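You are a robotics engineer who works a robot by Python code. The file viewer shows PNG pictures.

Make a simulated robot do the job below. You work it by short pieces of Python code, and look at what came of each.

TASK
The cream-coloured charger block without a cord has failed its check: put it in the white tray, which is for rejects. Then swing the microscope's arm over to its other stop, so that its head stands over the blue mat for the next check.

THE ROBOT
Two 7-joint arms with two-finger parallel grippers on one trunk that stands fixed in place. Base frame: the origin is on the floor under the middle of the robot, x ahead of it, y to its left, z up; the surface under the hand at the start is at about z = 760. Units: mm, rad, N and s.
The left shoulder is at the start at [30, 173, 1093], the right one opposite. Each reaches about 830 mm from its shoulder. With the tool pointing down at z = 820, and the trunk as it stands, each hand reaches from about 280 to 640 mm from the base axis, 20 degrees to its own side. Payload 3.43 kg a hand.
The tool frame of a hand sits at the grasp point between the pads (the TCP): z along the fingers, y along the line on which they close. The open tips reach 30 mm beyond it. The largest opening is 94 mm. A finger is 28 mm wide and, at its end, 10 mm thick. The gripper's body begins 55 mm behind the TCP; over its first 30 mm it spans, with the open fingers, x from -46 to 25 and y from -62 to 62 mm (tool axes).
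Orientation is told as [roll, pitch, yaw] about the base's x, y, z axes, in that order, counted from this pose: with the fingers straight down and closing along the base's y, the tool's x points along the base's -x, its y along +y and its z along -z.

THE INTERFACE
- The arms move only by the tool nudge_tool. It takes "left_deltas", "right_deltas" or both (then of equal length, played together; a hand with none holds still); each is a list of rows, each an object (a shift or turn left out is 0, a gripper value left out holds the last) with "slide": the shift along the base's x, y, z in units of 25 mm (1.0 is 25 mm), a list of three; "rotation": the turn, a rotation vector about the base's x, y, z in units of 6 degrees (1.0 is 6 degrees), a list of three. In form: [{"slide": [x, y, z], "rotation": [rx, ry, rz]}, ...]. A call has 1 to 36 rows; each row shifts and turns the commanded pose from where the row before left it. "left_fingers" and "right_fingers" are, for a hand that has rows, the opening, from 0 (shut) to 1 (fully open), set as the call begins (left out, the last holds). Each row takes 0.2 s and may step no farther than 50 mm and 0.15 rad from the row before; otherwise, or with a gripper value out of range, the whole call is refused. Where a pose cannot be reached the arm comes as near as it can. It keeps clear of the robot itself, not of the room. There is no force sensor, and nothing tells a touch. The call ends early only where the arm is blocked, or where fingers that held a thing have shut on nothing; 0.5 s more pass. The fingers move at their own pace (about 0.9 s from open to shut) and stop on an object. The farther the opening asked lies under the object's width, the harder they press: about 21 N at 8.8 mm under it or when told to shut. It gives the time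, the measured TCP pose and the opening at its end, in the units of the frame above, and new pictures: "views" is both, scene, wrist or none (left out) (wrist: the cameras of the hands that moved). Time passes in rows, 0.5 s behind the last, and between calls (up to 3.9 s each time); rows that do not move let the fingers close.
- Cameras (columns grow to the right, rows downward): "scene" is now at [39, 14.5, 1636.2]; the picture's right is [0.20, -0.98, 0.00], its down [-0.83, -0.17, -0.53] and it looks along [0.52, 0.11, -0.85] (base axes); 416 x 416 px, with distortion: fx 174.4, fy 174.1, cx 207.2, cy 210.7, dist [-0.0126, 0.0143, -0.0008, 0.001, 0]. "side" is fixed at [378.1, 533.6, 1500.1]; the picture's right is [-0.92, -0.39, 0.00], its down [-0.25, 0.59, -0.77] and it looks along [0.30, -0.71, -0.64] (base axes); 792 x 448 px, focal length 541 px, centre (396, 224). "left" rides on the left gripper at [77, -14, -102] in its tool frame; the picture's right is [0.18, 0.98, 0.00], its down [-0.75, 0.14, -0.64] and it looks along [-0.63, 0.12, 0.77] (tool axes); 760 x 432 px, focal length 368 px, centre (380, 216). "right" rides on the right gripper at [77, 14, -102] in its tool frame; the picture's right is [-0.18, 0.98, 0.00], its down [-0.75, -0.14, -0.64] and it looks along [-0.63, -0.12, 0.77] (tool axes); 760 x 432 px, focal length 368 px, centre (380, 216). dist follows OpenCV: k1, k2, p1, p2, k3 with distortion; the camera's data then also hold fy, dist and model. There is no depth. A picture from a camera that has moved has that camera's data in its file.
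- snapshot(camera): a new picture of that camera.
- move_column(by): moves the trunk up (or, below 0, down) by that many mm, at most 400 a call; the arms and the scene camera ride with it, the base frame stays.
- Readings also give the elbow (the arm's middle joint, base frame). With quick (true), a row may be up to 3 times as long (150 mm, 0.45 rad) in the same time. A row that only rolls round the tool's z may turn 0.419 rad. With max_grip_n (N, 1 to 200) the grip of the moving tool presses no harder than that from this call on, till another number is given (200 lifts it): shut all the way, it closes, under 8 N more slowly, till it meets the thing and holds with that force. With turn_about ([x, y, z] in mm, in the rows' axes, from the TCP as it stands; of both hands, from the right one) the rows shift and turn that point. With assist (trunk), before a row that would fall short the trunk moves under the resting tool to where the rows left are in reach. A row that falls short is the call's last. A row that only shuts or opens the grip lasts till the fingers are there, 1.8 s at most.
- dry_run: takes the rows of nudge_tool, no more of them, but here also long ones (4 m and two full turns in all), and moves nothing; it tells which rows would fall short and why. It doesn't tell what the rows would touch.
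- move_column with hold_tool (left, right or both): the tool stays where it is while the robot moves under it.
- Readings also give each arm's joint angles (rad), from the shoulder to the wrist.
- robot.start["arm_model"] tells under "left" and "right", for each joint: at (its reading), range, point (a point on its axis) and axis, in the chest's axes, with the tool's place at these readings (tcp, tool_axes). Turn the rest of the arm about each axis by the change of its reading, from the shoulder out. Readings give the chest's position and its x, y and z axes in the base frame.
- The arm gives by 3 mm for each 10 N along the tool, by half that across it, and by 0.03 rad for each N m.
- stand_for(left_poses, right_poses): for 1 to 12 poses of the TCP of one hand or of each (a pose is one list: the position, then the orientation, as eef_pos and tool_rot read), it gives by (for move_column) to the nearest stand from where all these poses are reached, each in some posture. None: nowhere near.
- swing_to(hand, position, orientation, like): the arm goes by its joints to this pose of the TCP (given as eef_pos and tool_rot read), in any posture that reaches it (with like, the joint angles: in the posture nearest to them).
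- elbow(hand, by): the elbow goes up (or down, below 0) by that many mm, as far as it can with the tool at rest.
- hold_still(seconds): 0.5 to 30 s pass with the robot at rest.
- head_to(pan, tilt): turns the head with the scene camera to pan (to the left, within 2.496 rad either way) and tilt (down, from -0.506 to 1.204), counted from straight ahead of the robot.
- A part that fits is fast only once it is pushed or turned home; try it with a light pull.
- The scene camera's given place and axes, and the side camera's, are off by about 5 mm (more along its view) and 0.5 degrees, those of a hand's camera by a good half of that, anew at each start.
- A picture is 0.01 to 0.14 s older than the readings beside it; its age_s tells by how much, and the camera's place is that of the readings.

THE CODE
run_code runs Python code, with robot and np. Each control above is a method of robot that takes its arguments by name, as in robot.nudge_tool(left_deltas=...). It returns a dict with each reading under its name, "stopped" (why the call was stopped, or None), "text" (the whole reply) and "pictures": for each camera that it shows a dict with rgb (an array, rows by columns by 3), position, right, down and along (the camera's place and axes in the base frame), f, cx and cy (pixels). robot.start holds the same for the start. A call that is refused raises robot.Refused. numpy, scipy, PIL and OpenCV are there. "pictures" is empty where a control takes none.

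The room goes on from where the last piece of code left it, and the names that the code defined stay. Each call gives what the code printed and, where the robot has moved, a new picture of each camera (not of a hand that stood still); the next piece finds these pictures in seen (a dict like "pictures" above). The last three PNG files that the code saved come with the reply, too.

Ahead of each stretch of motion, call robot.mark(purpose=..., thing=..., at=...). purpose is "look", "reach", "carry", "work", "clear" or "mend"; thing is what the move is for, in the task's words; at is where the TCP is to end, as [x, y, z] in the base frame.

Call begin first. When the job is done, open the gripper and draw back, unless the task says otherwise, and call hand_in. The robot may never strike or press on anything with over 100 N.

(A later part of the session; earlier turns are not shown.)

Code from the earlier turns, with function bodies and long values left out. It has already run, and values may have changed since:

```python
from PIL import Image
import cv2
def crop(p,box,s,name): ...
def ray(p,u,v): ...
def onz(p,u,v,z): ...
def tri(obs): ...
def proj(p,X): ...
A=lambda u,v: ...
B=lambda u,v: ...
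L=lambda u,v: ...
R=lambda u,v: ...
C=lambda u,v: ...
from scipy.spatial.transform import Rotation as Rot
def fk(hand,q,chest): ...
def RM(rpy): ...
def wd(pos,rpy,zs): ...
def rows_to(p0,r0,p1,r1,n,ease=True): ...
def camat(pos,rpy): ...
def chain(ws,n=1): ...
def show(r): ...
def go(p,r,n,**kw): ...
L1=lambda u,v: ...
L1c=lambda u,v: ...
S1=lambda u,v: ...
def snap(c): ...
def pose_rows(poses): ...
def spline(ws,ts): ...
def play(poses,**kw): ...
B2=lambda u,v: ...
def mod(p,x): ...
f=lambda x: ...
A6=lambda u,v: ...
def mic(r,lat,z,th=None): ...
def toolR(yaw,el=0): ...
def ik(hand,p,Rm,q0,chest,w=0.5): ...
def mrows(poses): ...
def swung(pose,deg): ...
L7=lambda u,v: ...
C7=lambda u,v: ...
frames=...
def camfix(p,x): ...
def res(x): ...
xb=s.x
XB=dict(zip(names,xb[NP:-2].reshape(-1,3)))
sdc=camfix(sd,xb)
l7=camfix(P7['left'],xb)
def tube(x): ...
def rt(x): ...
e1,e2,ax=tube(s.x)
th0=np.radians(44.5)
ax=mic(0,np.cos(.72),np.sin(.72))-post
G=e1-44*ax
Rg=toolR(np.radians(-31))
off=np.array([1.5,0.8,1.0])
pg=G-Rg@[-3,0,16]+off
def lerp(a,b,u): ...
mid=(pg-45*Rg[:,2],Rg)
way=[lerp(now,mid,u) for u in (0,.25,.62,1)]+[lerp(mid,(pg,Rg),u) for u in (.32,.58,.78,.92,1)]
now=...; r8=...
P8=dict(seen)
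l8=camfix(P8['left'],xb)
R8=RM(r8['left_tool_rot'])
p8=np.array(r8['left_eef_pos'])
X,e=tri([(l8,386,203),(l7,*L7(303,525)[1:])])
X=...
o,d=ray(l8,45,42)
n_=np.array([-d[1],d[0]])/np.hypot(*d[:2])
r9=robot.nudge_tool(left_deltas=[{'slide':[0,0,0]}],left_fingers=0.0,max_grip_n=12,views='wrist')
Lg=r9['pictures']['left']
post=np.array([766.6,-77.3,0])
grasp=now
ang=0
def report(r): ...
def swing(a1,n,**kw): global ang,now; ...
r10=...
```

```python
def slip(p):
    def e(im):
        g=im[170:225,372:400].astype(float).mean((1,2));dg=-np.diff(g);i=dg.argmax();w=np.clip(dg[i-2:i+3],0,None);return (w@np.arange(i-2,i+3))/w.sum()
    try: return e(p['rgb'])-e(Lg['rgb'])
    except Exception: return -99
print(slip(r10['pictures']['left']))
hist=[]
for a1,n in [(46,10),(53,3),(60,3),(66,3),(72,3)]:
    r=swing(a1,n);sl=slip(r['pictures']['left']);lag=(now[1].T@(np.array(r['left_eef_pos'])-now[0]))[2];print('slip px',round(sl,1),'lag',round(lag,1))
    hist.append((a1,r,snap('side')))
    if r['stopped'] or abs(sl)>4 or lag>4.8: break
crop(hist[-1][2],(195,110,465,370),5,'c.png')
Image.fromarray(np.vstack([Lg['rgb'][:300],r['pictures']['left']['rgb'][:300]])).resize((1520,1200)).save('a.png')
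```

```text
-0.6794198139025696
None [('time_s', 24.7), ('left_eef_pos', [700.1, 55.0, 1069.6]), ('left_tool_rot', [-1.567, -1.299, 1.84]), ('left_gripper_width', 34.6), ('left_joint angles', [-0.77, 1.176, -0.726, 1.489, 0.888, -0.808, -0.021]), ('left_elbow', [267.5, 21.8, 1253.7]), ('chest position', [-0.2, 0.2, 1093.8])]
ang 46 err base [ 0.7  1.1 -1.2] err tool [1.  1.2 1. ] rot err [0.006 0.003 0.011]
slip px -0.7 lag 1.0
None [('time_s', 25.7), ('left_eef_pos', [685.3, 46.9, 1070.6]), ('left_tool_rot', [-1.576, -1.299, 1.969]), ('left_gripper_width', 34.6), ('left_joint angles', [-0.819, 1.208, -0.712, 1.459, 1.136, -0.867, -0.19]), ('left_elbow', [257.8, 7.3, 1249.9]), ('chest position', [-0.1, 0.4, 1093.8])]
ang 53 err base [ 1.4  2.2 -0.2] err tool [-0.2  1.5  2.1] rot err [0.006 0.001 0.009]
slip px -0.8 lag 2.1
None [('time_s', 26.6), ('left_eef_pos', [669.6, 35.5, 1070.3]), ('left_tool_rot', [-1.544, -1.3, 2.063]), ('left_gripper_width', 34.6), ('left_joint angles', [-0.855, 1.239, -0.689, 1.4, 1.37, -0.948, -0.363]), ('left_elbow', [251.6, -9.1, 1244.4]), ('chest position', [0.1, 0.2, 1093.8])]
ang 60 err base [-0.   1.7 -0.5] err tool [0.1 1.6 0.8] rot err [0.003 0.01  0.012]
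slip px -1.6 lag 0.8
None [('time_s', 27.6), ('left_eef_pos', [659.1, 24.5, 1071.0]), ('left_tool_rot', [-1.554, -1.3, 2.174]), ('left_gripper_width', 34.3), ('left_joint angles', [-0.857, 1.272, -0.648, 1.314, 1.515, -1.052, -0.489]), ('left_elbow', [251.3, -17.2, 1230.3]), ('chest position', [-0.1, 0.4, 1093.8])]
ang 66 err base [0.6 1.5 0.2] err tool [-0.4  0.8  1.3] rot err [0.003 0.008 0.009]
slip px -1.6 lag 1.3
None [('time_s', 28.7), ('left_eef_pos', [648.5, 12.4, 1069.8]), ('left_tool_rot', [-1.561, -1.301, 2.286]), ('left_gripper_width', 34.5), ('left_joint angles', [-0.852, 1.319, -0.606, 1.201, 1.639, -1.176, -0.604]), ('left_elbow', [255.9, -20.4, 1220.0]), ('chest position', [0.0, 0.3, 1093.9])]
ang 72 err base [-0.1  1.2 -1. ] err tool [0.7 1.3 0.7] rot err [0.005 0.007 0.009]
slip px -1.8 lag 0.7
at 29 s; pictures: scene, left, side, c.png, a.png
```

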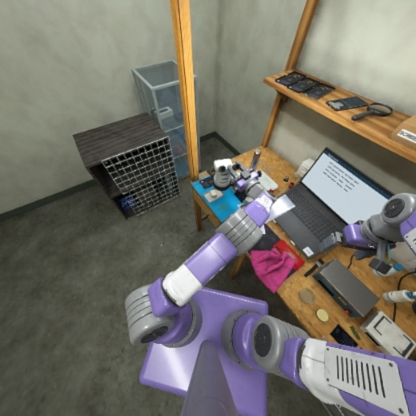

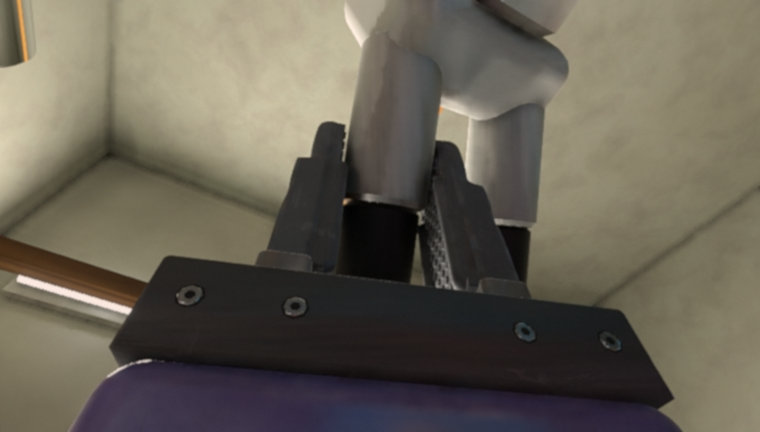

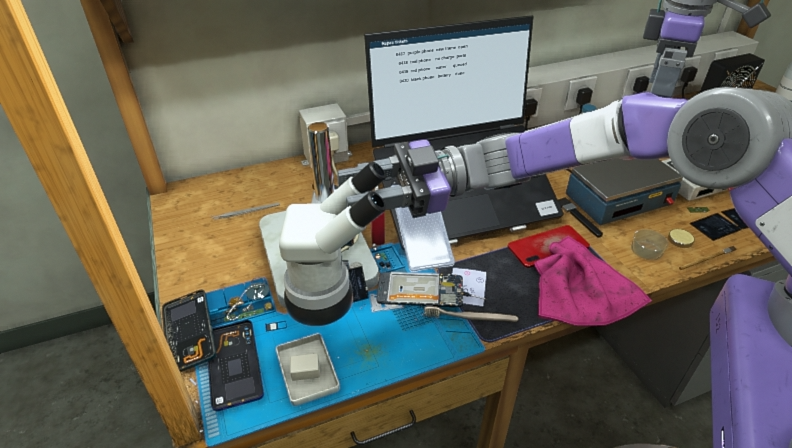

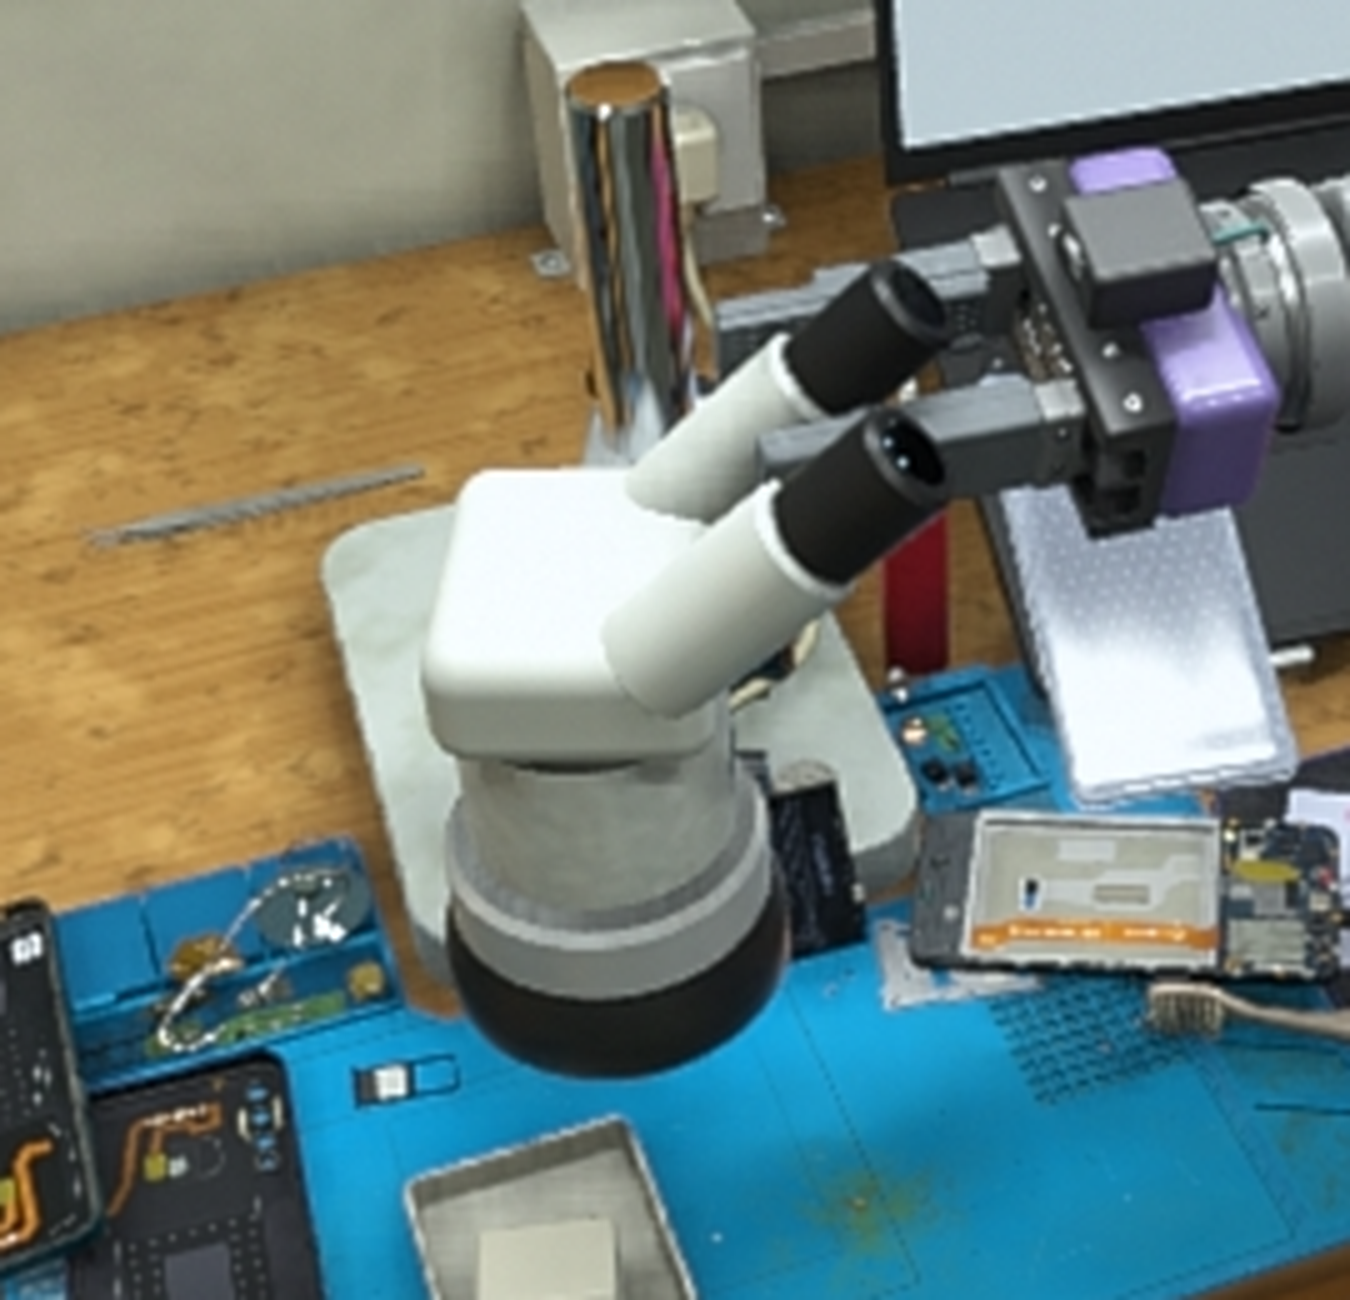

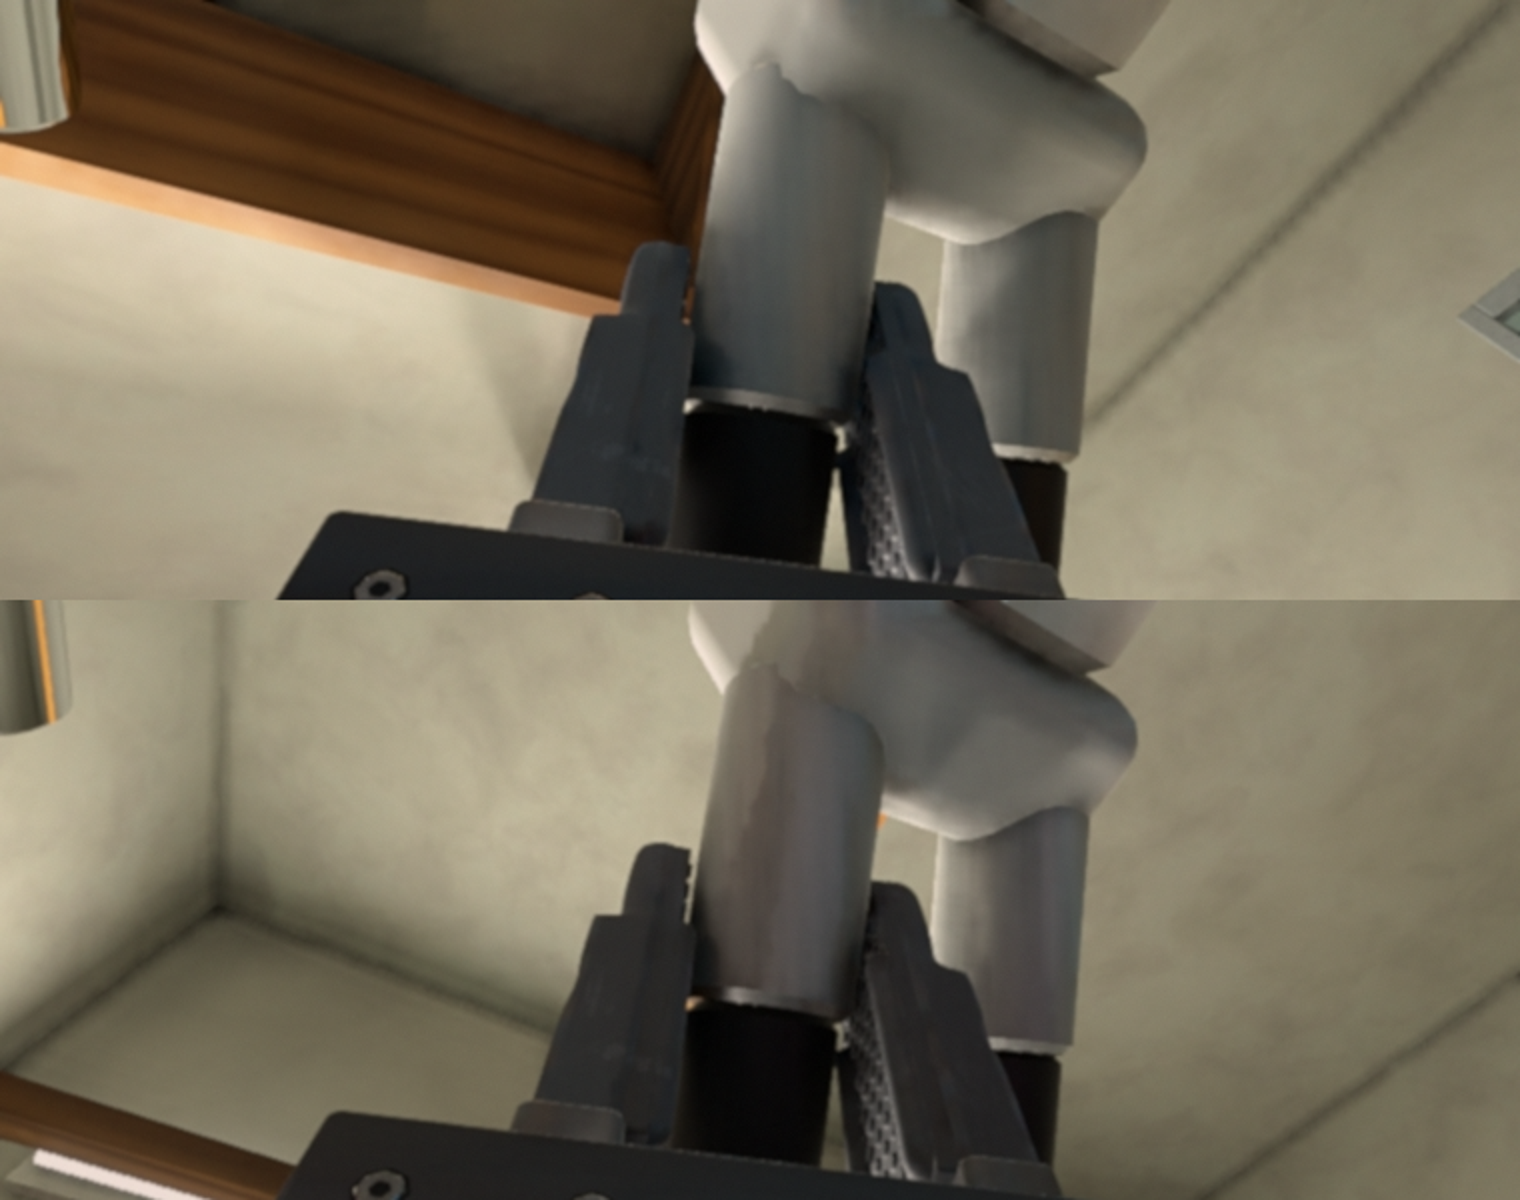

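```python
def target(a):
    tw=np.radians(max(0,a-72)*0.4)
    c=np.array([-4,0,11.5]);T=Rot.from_rotvec(tw*np.array([.7071,0,.7071])).as_matrix()
    g=(grasp[0]+grasp[1]@(c-T@c),grasp[1]@T)
    return swung(g,a)
for a in (72,80,85,90,93,96,100):
    p=target(a);print(a,p[0].round(1),(p[0]-205*p[1][:,2]).round(),np.linalg.norm(p[0]-205*p[1][:,2]-[30,173.4,1093]).round())
def swing(a1,n,**kw):
    global now,ang
    t=np.linspace(0,1,n+1);s_=0.5*t+0.5*(3*t**2-2*t**3)
    way=[now]+[target(ang+(a1-ang)*u) for u in s_[1:]]
    r=robot.nudge_tool(left_deltas=mrows(way),views='wrist',**kw);show(r);now=way[-1];ang=a1;report(r);return r
d=robot.dry_run(left_deltas=mrows([now]+[target(a) for a in (77,82,87,92)]))['text'];print(d)
if 'every row' in d:
  for a1,n in [(77,3),(82,3),(87,3),(92,3)]:
    r=swing(a1,n);sl=slip(r['pictures']['left']);lag=(now[1].T@(np.array(r['left_eef_pos'])-now[0]))[2];print('slip px',round(sl,1),'lag',round(lag,1))
    hist.append((a1,r,snap('side')))
    if r['stopped'] or abs(sl)>5 or lag>3.8: break
crop(hist[-1][2],(215,110,485,370),5,'c.png')
Image.fromarray(np.vstack([Lg['rgb'][:300],r['pictures']['left']['rgb'][:300]])).resize((1520,1200)).save('a.png')
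```

```text
72 [ 648.6   11.2 1070.8] [ 494. -123. 1071.] 551.0
80 [ 637.    -5.7 1070.7] [ 497. -155. 1069.] 571.0
85 [ 631.   -17.  1070.6] [ 500. -175. 1067.] 586.0
90 [ 626.   -28.9 1070.5] [ 506. -195. 1066.] 602.0
93 [ 623.4  -36.2 1070.5] [ 509. -207. 1066.] 612.0
96 [ 621.3  -43.6 1070.4] [ 514. -218. 1065.] 623.0
100 [ 619.   -53.7 1070.4] [ 520. -233. 1065.] 638.0
every row is in reach
None [('time_s', 29.6), ('left_eef_pos', [640.7, 1.7, 1069.9]), ('left_tool_rot', [-1.596, -1.322, 2.384]), ('left_gripper_width', 34.5), ('left_joint angles', [-0.845, 1.363, -0.583, 1.107, 1.702, -1.265, -0.695]), ('left_elbow', [257.8, -27.3, 1210.2]), ('chest position', [-0.5, 0.6, 1093.8])]
ang 77 err base [-0.4  0.9 -0.8] err tool [0.6 1.1 0.3] rot err [0.003 0.003 0.01 ]
slip px -1.1 lag 0.3
None [('time_s', 30.5), ('left_eef_pos', [634.7, -9.1, 1068.4]), ('left_tool_rot', [-1.596, -1.347, 2.449]), ('left_gripper_width', 34.2), ('left_joint angles', [-0.834, 1.408, -0.559, 0.997, 1.758, -1.356, -0.791]), ('left_elbow', [262.3, -29.4, 1191.1]), ('chest position', [-0.4, 0.6, 1093.8])]
ang 82 err base [ 0.2  1.1 -2.2] err tool [2.1 1.1 0.9] rot err [-0.002  0.008  0.011]
slip px -1.6 lag 0.9
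None [('time_s', 31.6), ('left_eef_pos', [628.0, -20.8, 1068.5]), ('left_tool_rot', [-1.606, -1.367, 2.519]), ('left_gripper_width', 34.0), ('left_joint angles', [-0.817, 1.466, -0.538, 0.86, 1.801, -1.449, -0.89]), ('left_elbow', [265.9, -34.5, 1175.0]), ('chest position', [-0.3, 0.7, 1093.8])]
ang 87 err base [-0.9  0.9 -2.1] err tool [1.8 1.6 0.2] rot err [-0.009  0.006  0.008]
slip px -8.0 lag 0.2
at 32 s; pictures: scene, left, side, c.png, a.png
```

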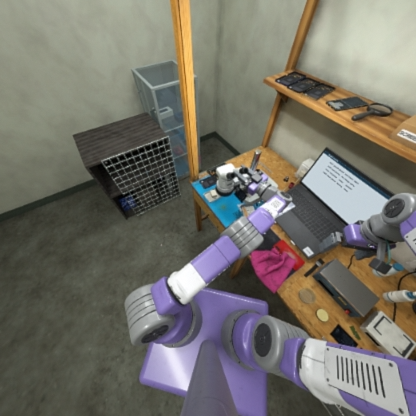

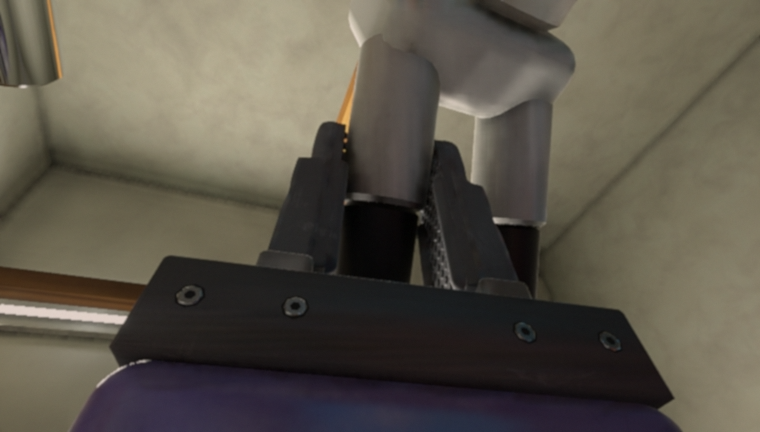

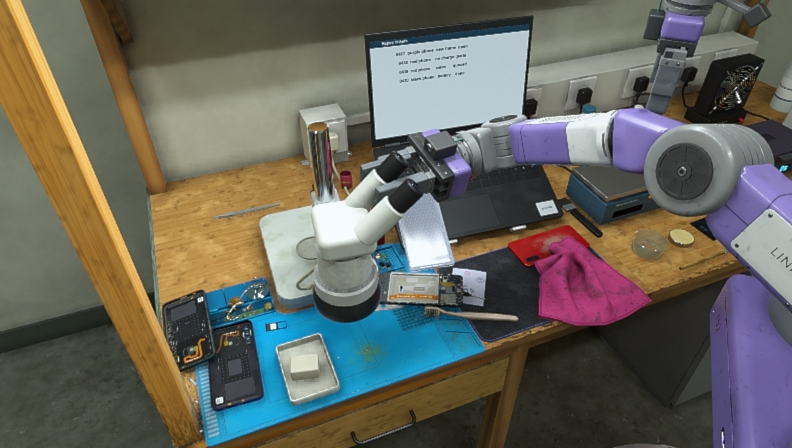

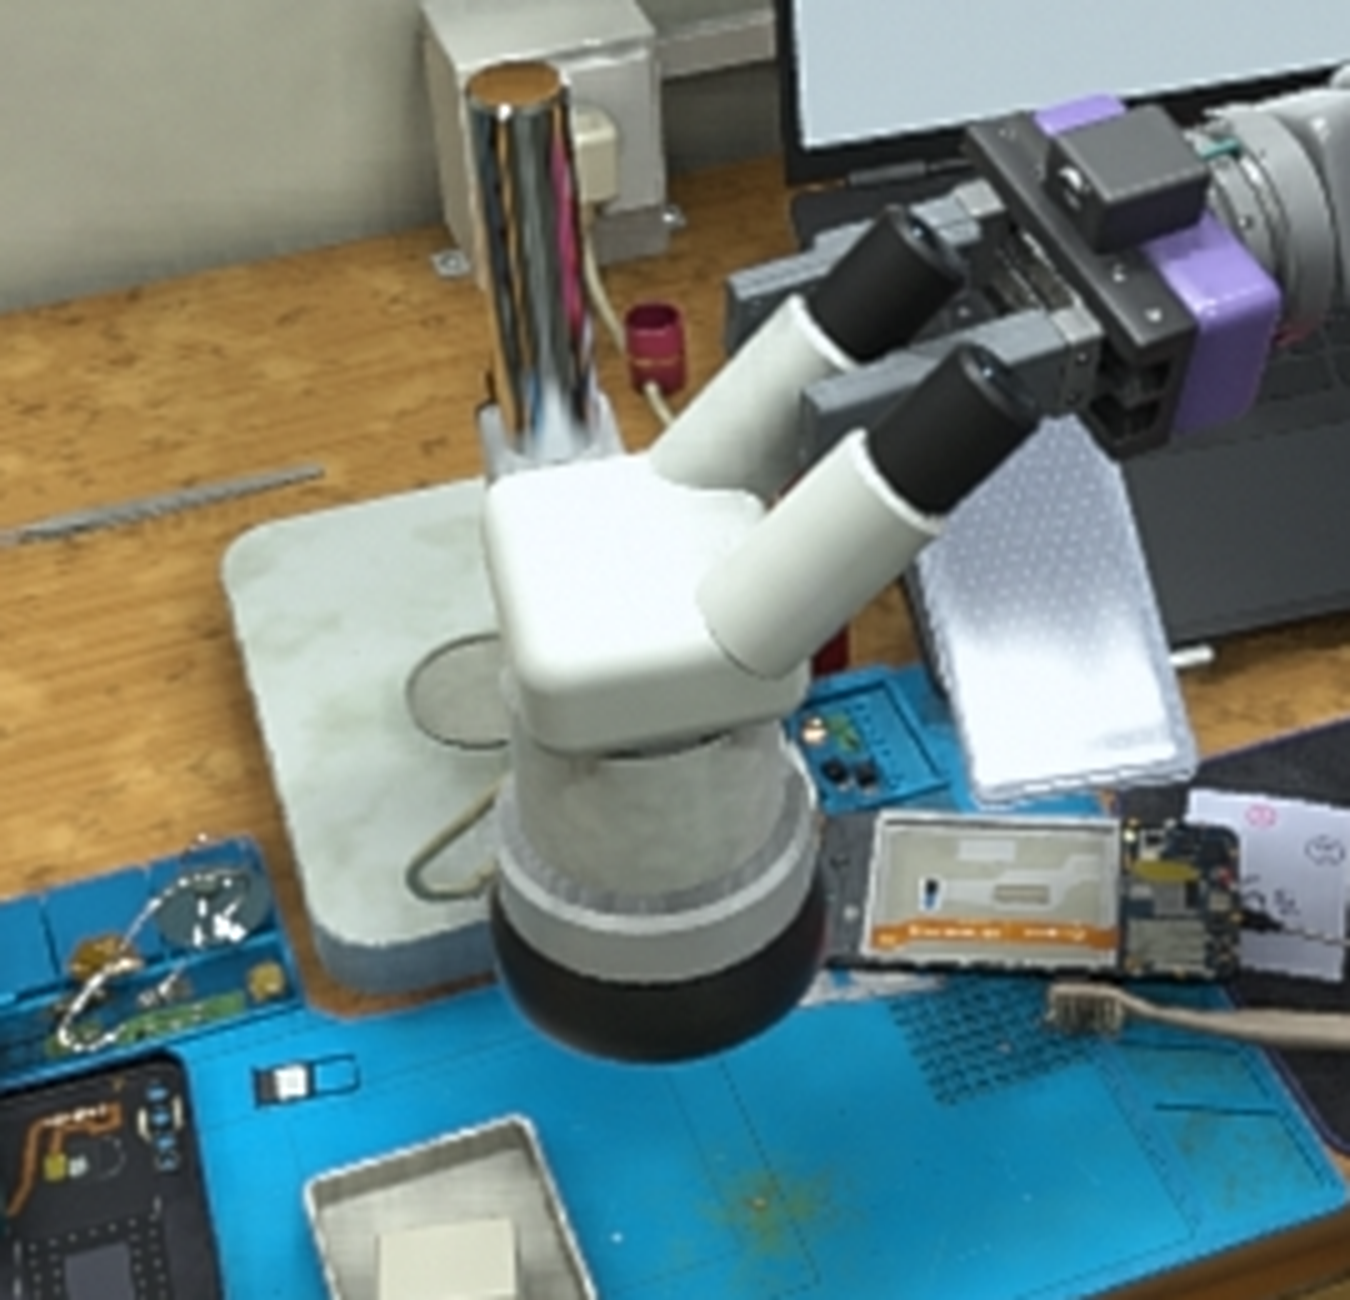

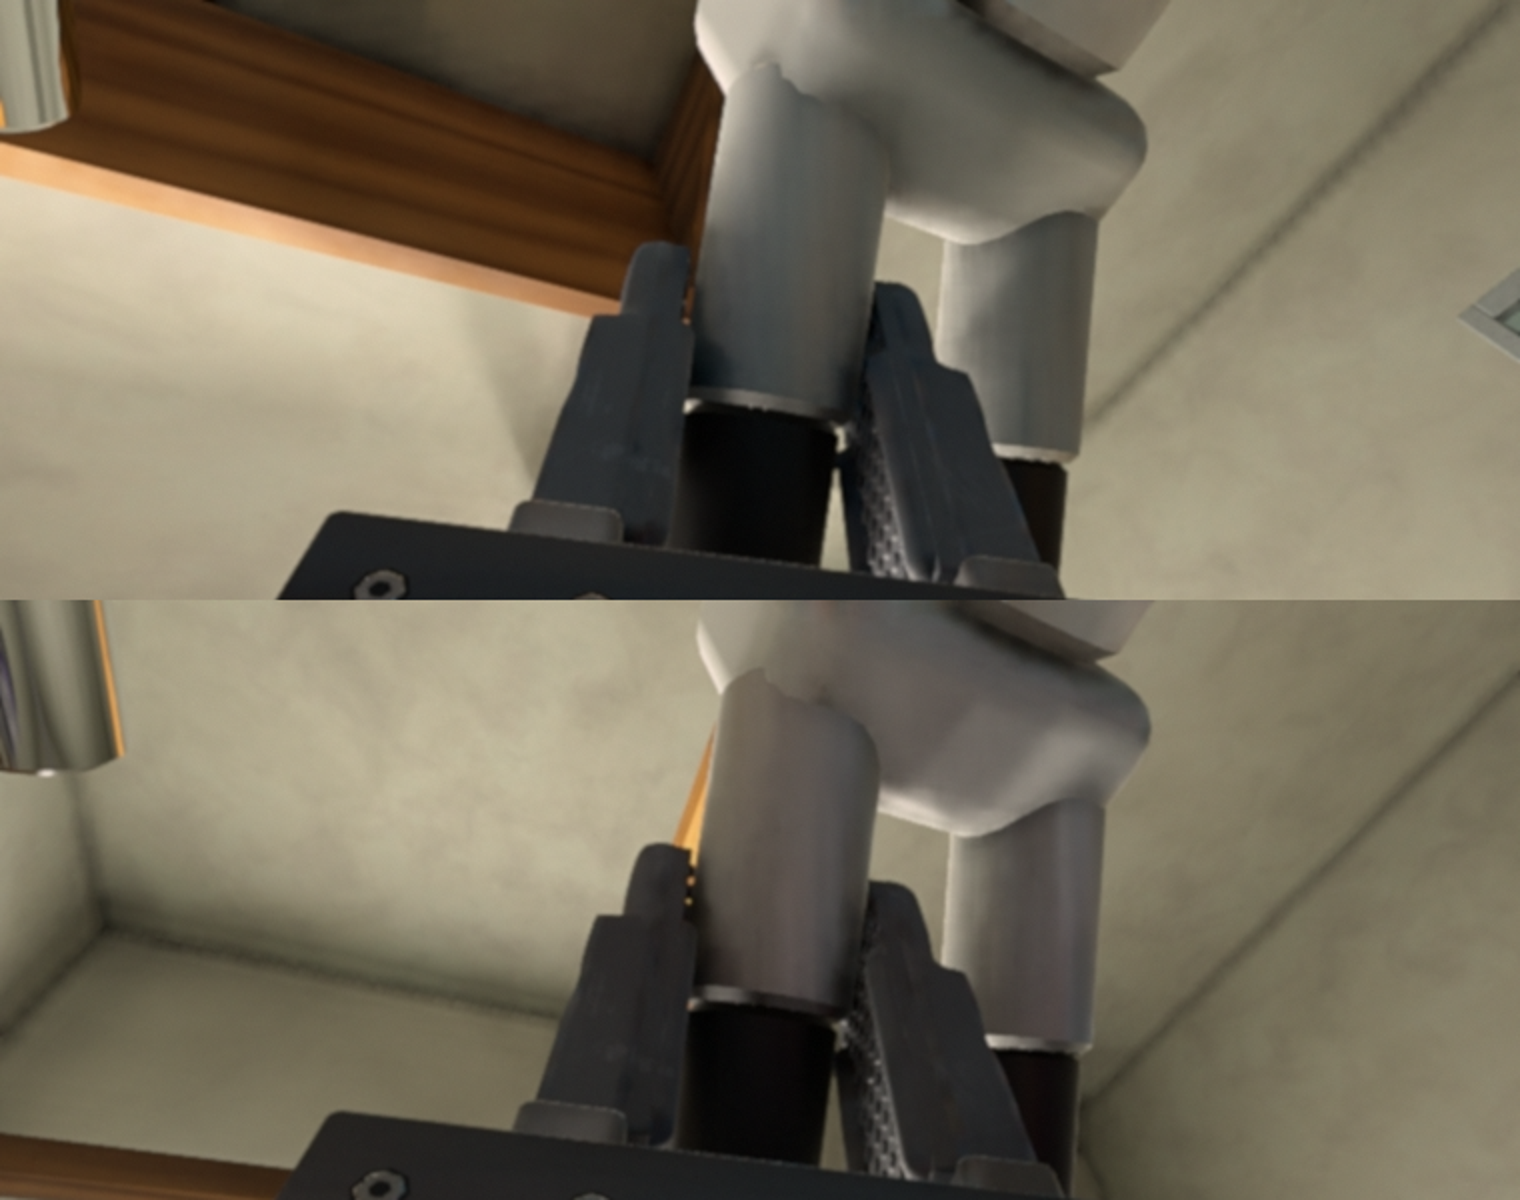

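```python
def ringfit(p,a):
    # dark ring light: fit the lower outline, return the arm's angle
    g=cv2.GaussianBlur(p['rgb'].astype(np.float32).mean(2),(0,0),0.7)
    from scipy.ndimage import map_coordinates
    def pts_(a):
        c=mic(168,0,0,th0+np.radians(a));b=np.arctan2(*(sdc['position']-c)[[1,0]])
        return np.array([proj(sdc,c+[rr*np.cos(b+f),rr*np.sin(b+f),z]) for f in np.linspace(-1.5,1.5,60) for rr in (46,) for z in np.linspace(895,950,28)])
    return g,pts_,map_coordinates
def angle_of(p,guess,ref,aref):
    g0,pf,mc=ringfit(ref,aref);q=pf(aref);v0=mc(g0,[q[:,1],q[:,0]],order=1)
    g,_,_=ringfit(p,guess);As=np.arange(guess-7,guess+4,.1);sc_=[]
    for a in As:
        q=pf(a);sc_.append(np.corrcoef(v0,mc(g,[q[:,1],q[:,0]],order=1))[0,1])
    return round(As[int(np.argmax(sc_))],1),round(max(sc_),3)
r=swing(92.5,4);hist.append((92.5,r,snap('side')))
ref=[h for h in hist if h[0]==82][0][2]
for a,_,p in hist[-5:]: print(a,angle_of(p,a,ref,82))
crop(hist[-1][2],(215,110,485,370),5,'c.png')
Image.fromarray(np.vstack([hist[-2][1]['pictures']['left']['rgb'][:300],r['pictures']['left']['rgb'][:300]])).resize((1520,1200)).save('a.png')
```

```text
None [('time_s', 32.7), ('left_eef_pos', [622.7, -34.5, 1068.8]), ('left_tool_rot', [-1.673, -1.395, 2.656]), ('left_gripper_width', 33.8), ('left_joint angles', [-0.78, 1.567, -0.525, 0.632, 1.833, -1.569, -1.031]), ('left_elbow', [272.7, -35.4, 1139.3]), ('chest position', [0.1, 0.4, 1093.8])]
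ang 92.5 err base [-1.1  0.4 -1.7] err tool [ 1.4  1.5 -0.3] rot err [-0.004  0.003  0.01 ]
72 (np.float64(72.0), np.float64(0.783))
77 (np.float64(77.4), np.float64(0.869))
82 (np.float64(82.0), np.float64(1.0))
87 (np.float64(86.7), np.float64(0.891))
92.5 (np.float64(92.0), np.float64(0.831))
at 33 s; pictures: scene, left, side, c.png, a.png
```

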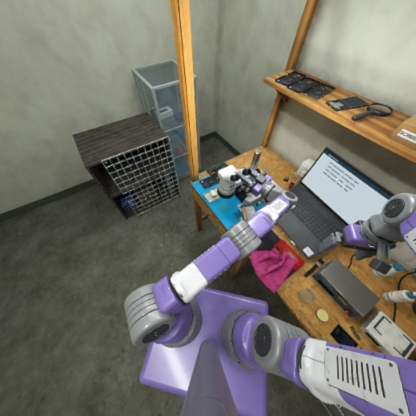

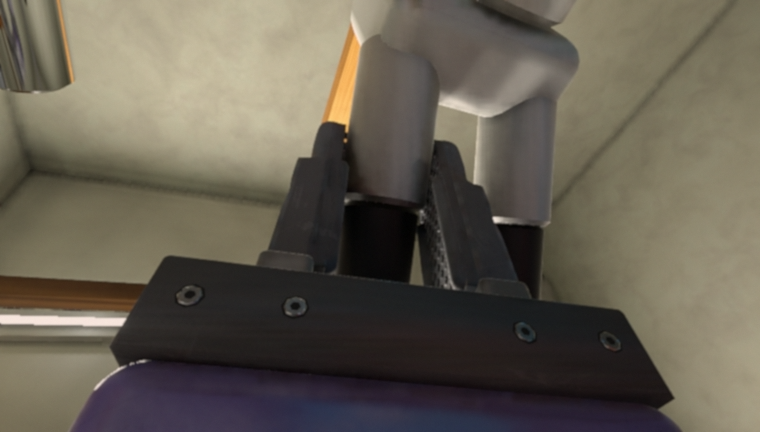

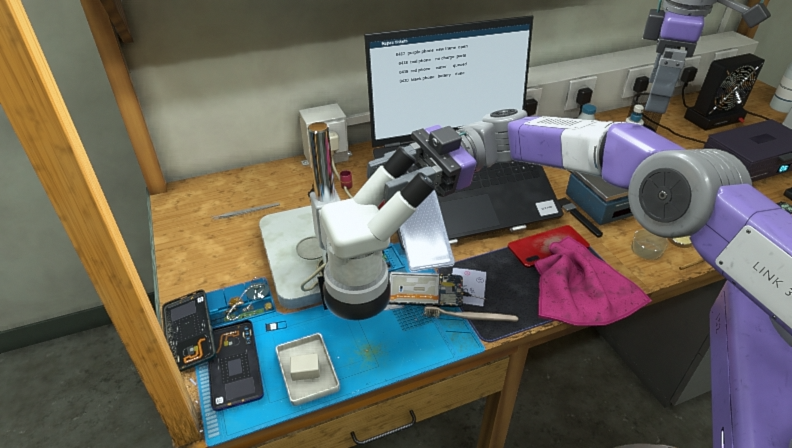

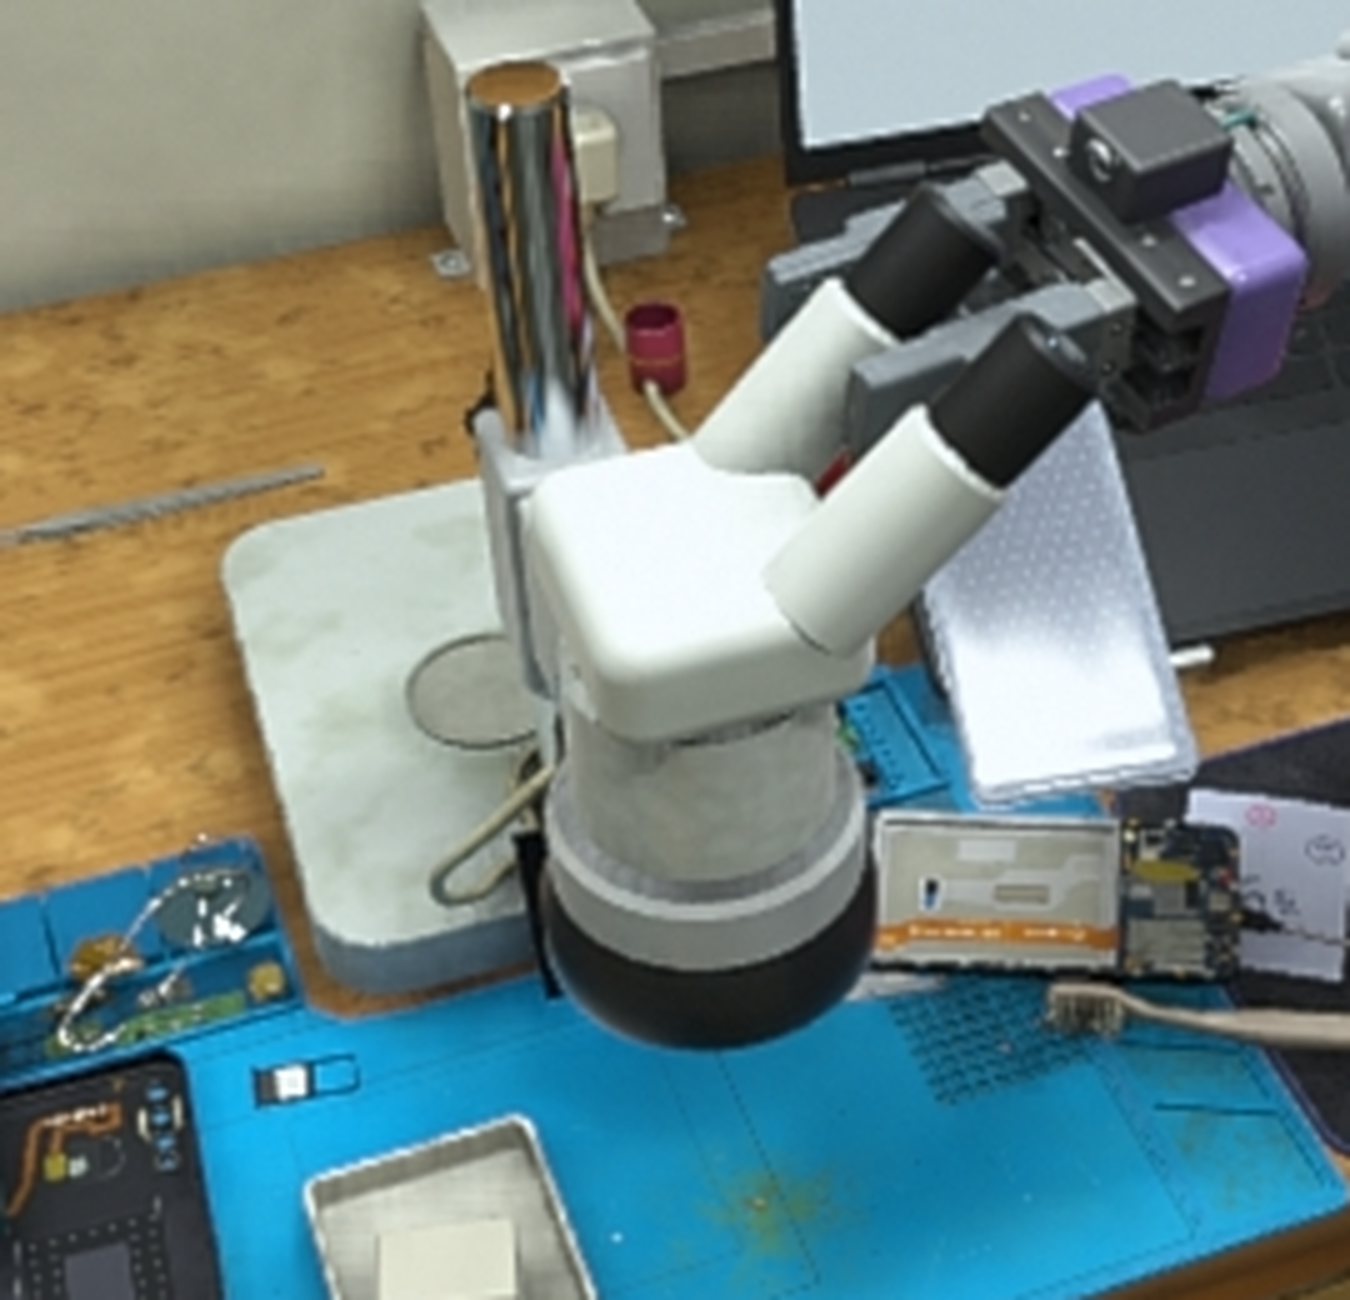

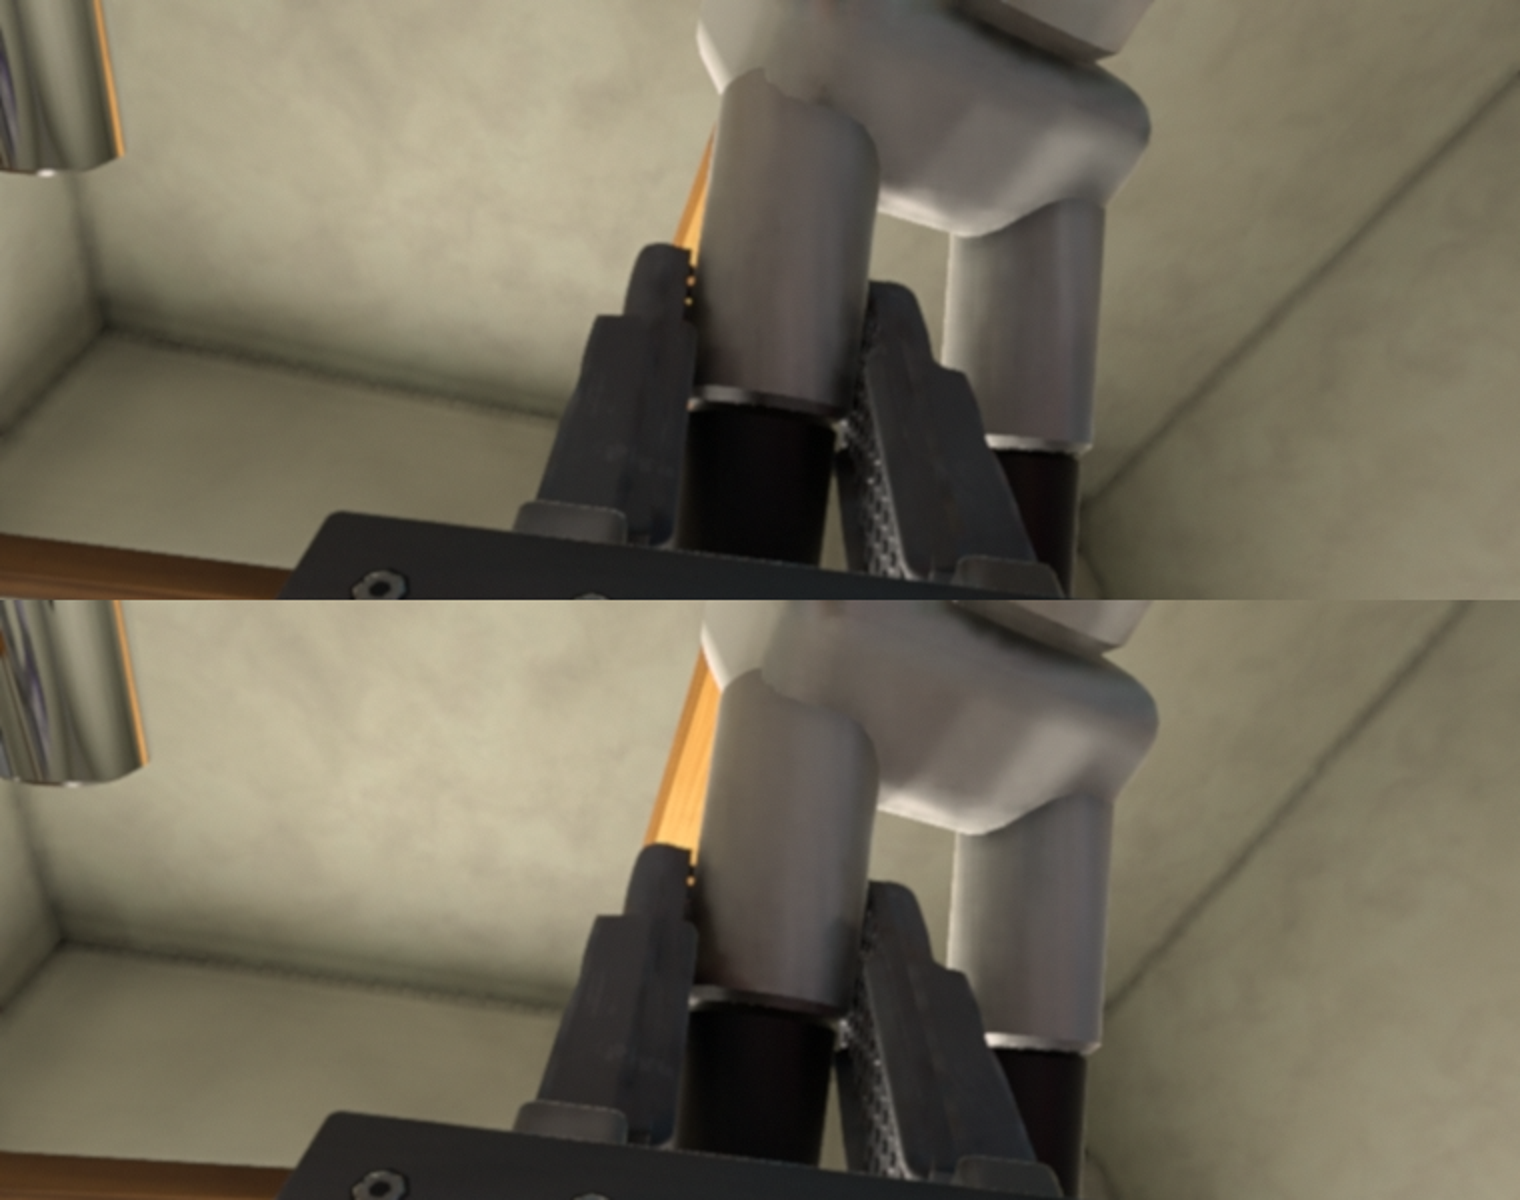

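```python
from scipy.optimize import brentq
def tgt(a,twd):
    c=np.array([-4,0,11.5]);T=Rot.from_rotvec(np.radians(twd)*np.array([.7071,0,.7071])).as_matrix()
    return swung((grasp[0]+grasp[1]@(c-T@c),grasp[1]@T),a)
wdist=lambda p:np.linalg.norm(p[0]-205*p[1][:,2]-[30,173.4,1093])
D=wdist(tgt(92.5,8.2))
def twist(a): return brentq(lambda t:wdist(tgt(a,t))-D,0,80)
def target(a): return tgt(a,twist(a))
print(D,[(a,round(twist(a),1)) for a in (97,102,107,112,117)])
d=robot.dry_run(left_deltas=mrows([now]+[target(a) for a in (95,97,100,102,105,107)]))['text'];print(d)
est=92.0
if 'every row' in d:
  for a1,n in [(97.5,4),(102.5,4),(107,4)]:
    aprev=ang;r=swing(a1,n);lag=(now[1].T@(np.array(r['left_eef_pos'])-now[0]))[2]
    p=snap('side');e_,c_=angle_of(p,a1,hist[-1][2],est);print('measured',e_,c_,'lag',round(lag,1))
    hist.append((a1,r,p));short=(a1-aprev)-(e_-est);est=e_
    if r['stopped'] or short>0.9 or lag>3.5: break
crop(hist[-1][2],(235,110,505,370),5,'c.png')
Image.fromarray(np.vstack([hist[-2][1]['pictures']['left']['rgb'][:300],r['pictures']['left']['rgb'][:300]])).resize((1520,1200)).save('a.png')
```

```text
610.6023244984854 [(97, 16.0), (102, 25.0), (107, 34.5), (112, 44.5), (117, 55.3)]
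every row is in reach
None [('time_s', 33.9), ('left_eef_pos', [618.4, -44.9, 1069.0]), ('left_tool_rot', [-2.012, -1.494, 2.966]), ('left_gripper_width', 33.8), ('left_joint angles', [-0.803, 1.566, -0.518, 0.661, 1.813, -1.564, -1.117]), ('left_elbow', [269.5, -44.8, 1141.2]), ('chest position', [-0.1, 0.7, 1093.8])]
ang 97.5 err base [-0.9  1.8 -1.3] err tool [1.2 1.8 0.9] rot err [-0.005 -0.002 -0.001]
measured 96.1 0.973 lag 0.9
at 34 s; pictures: scene, left, side, c.png, a.png
```

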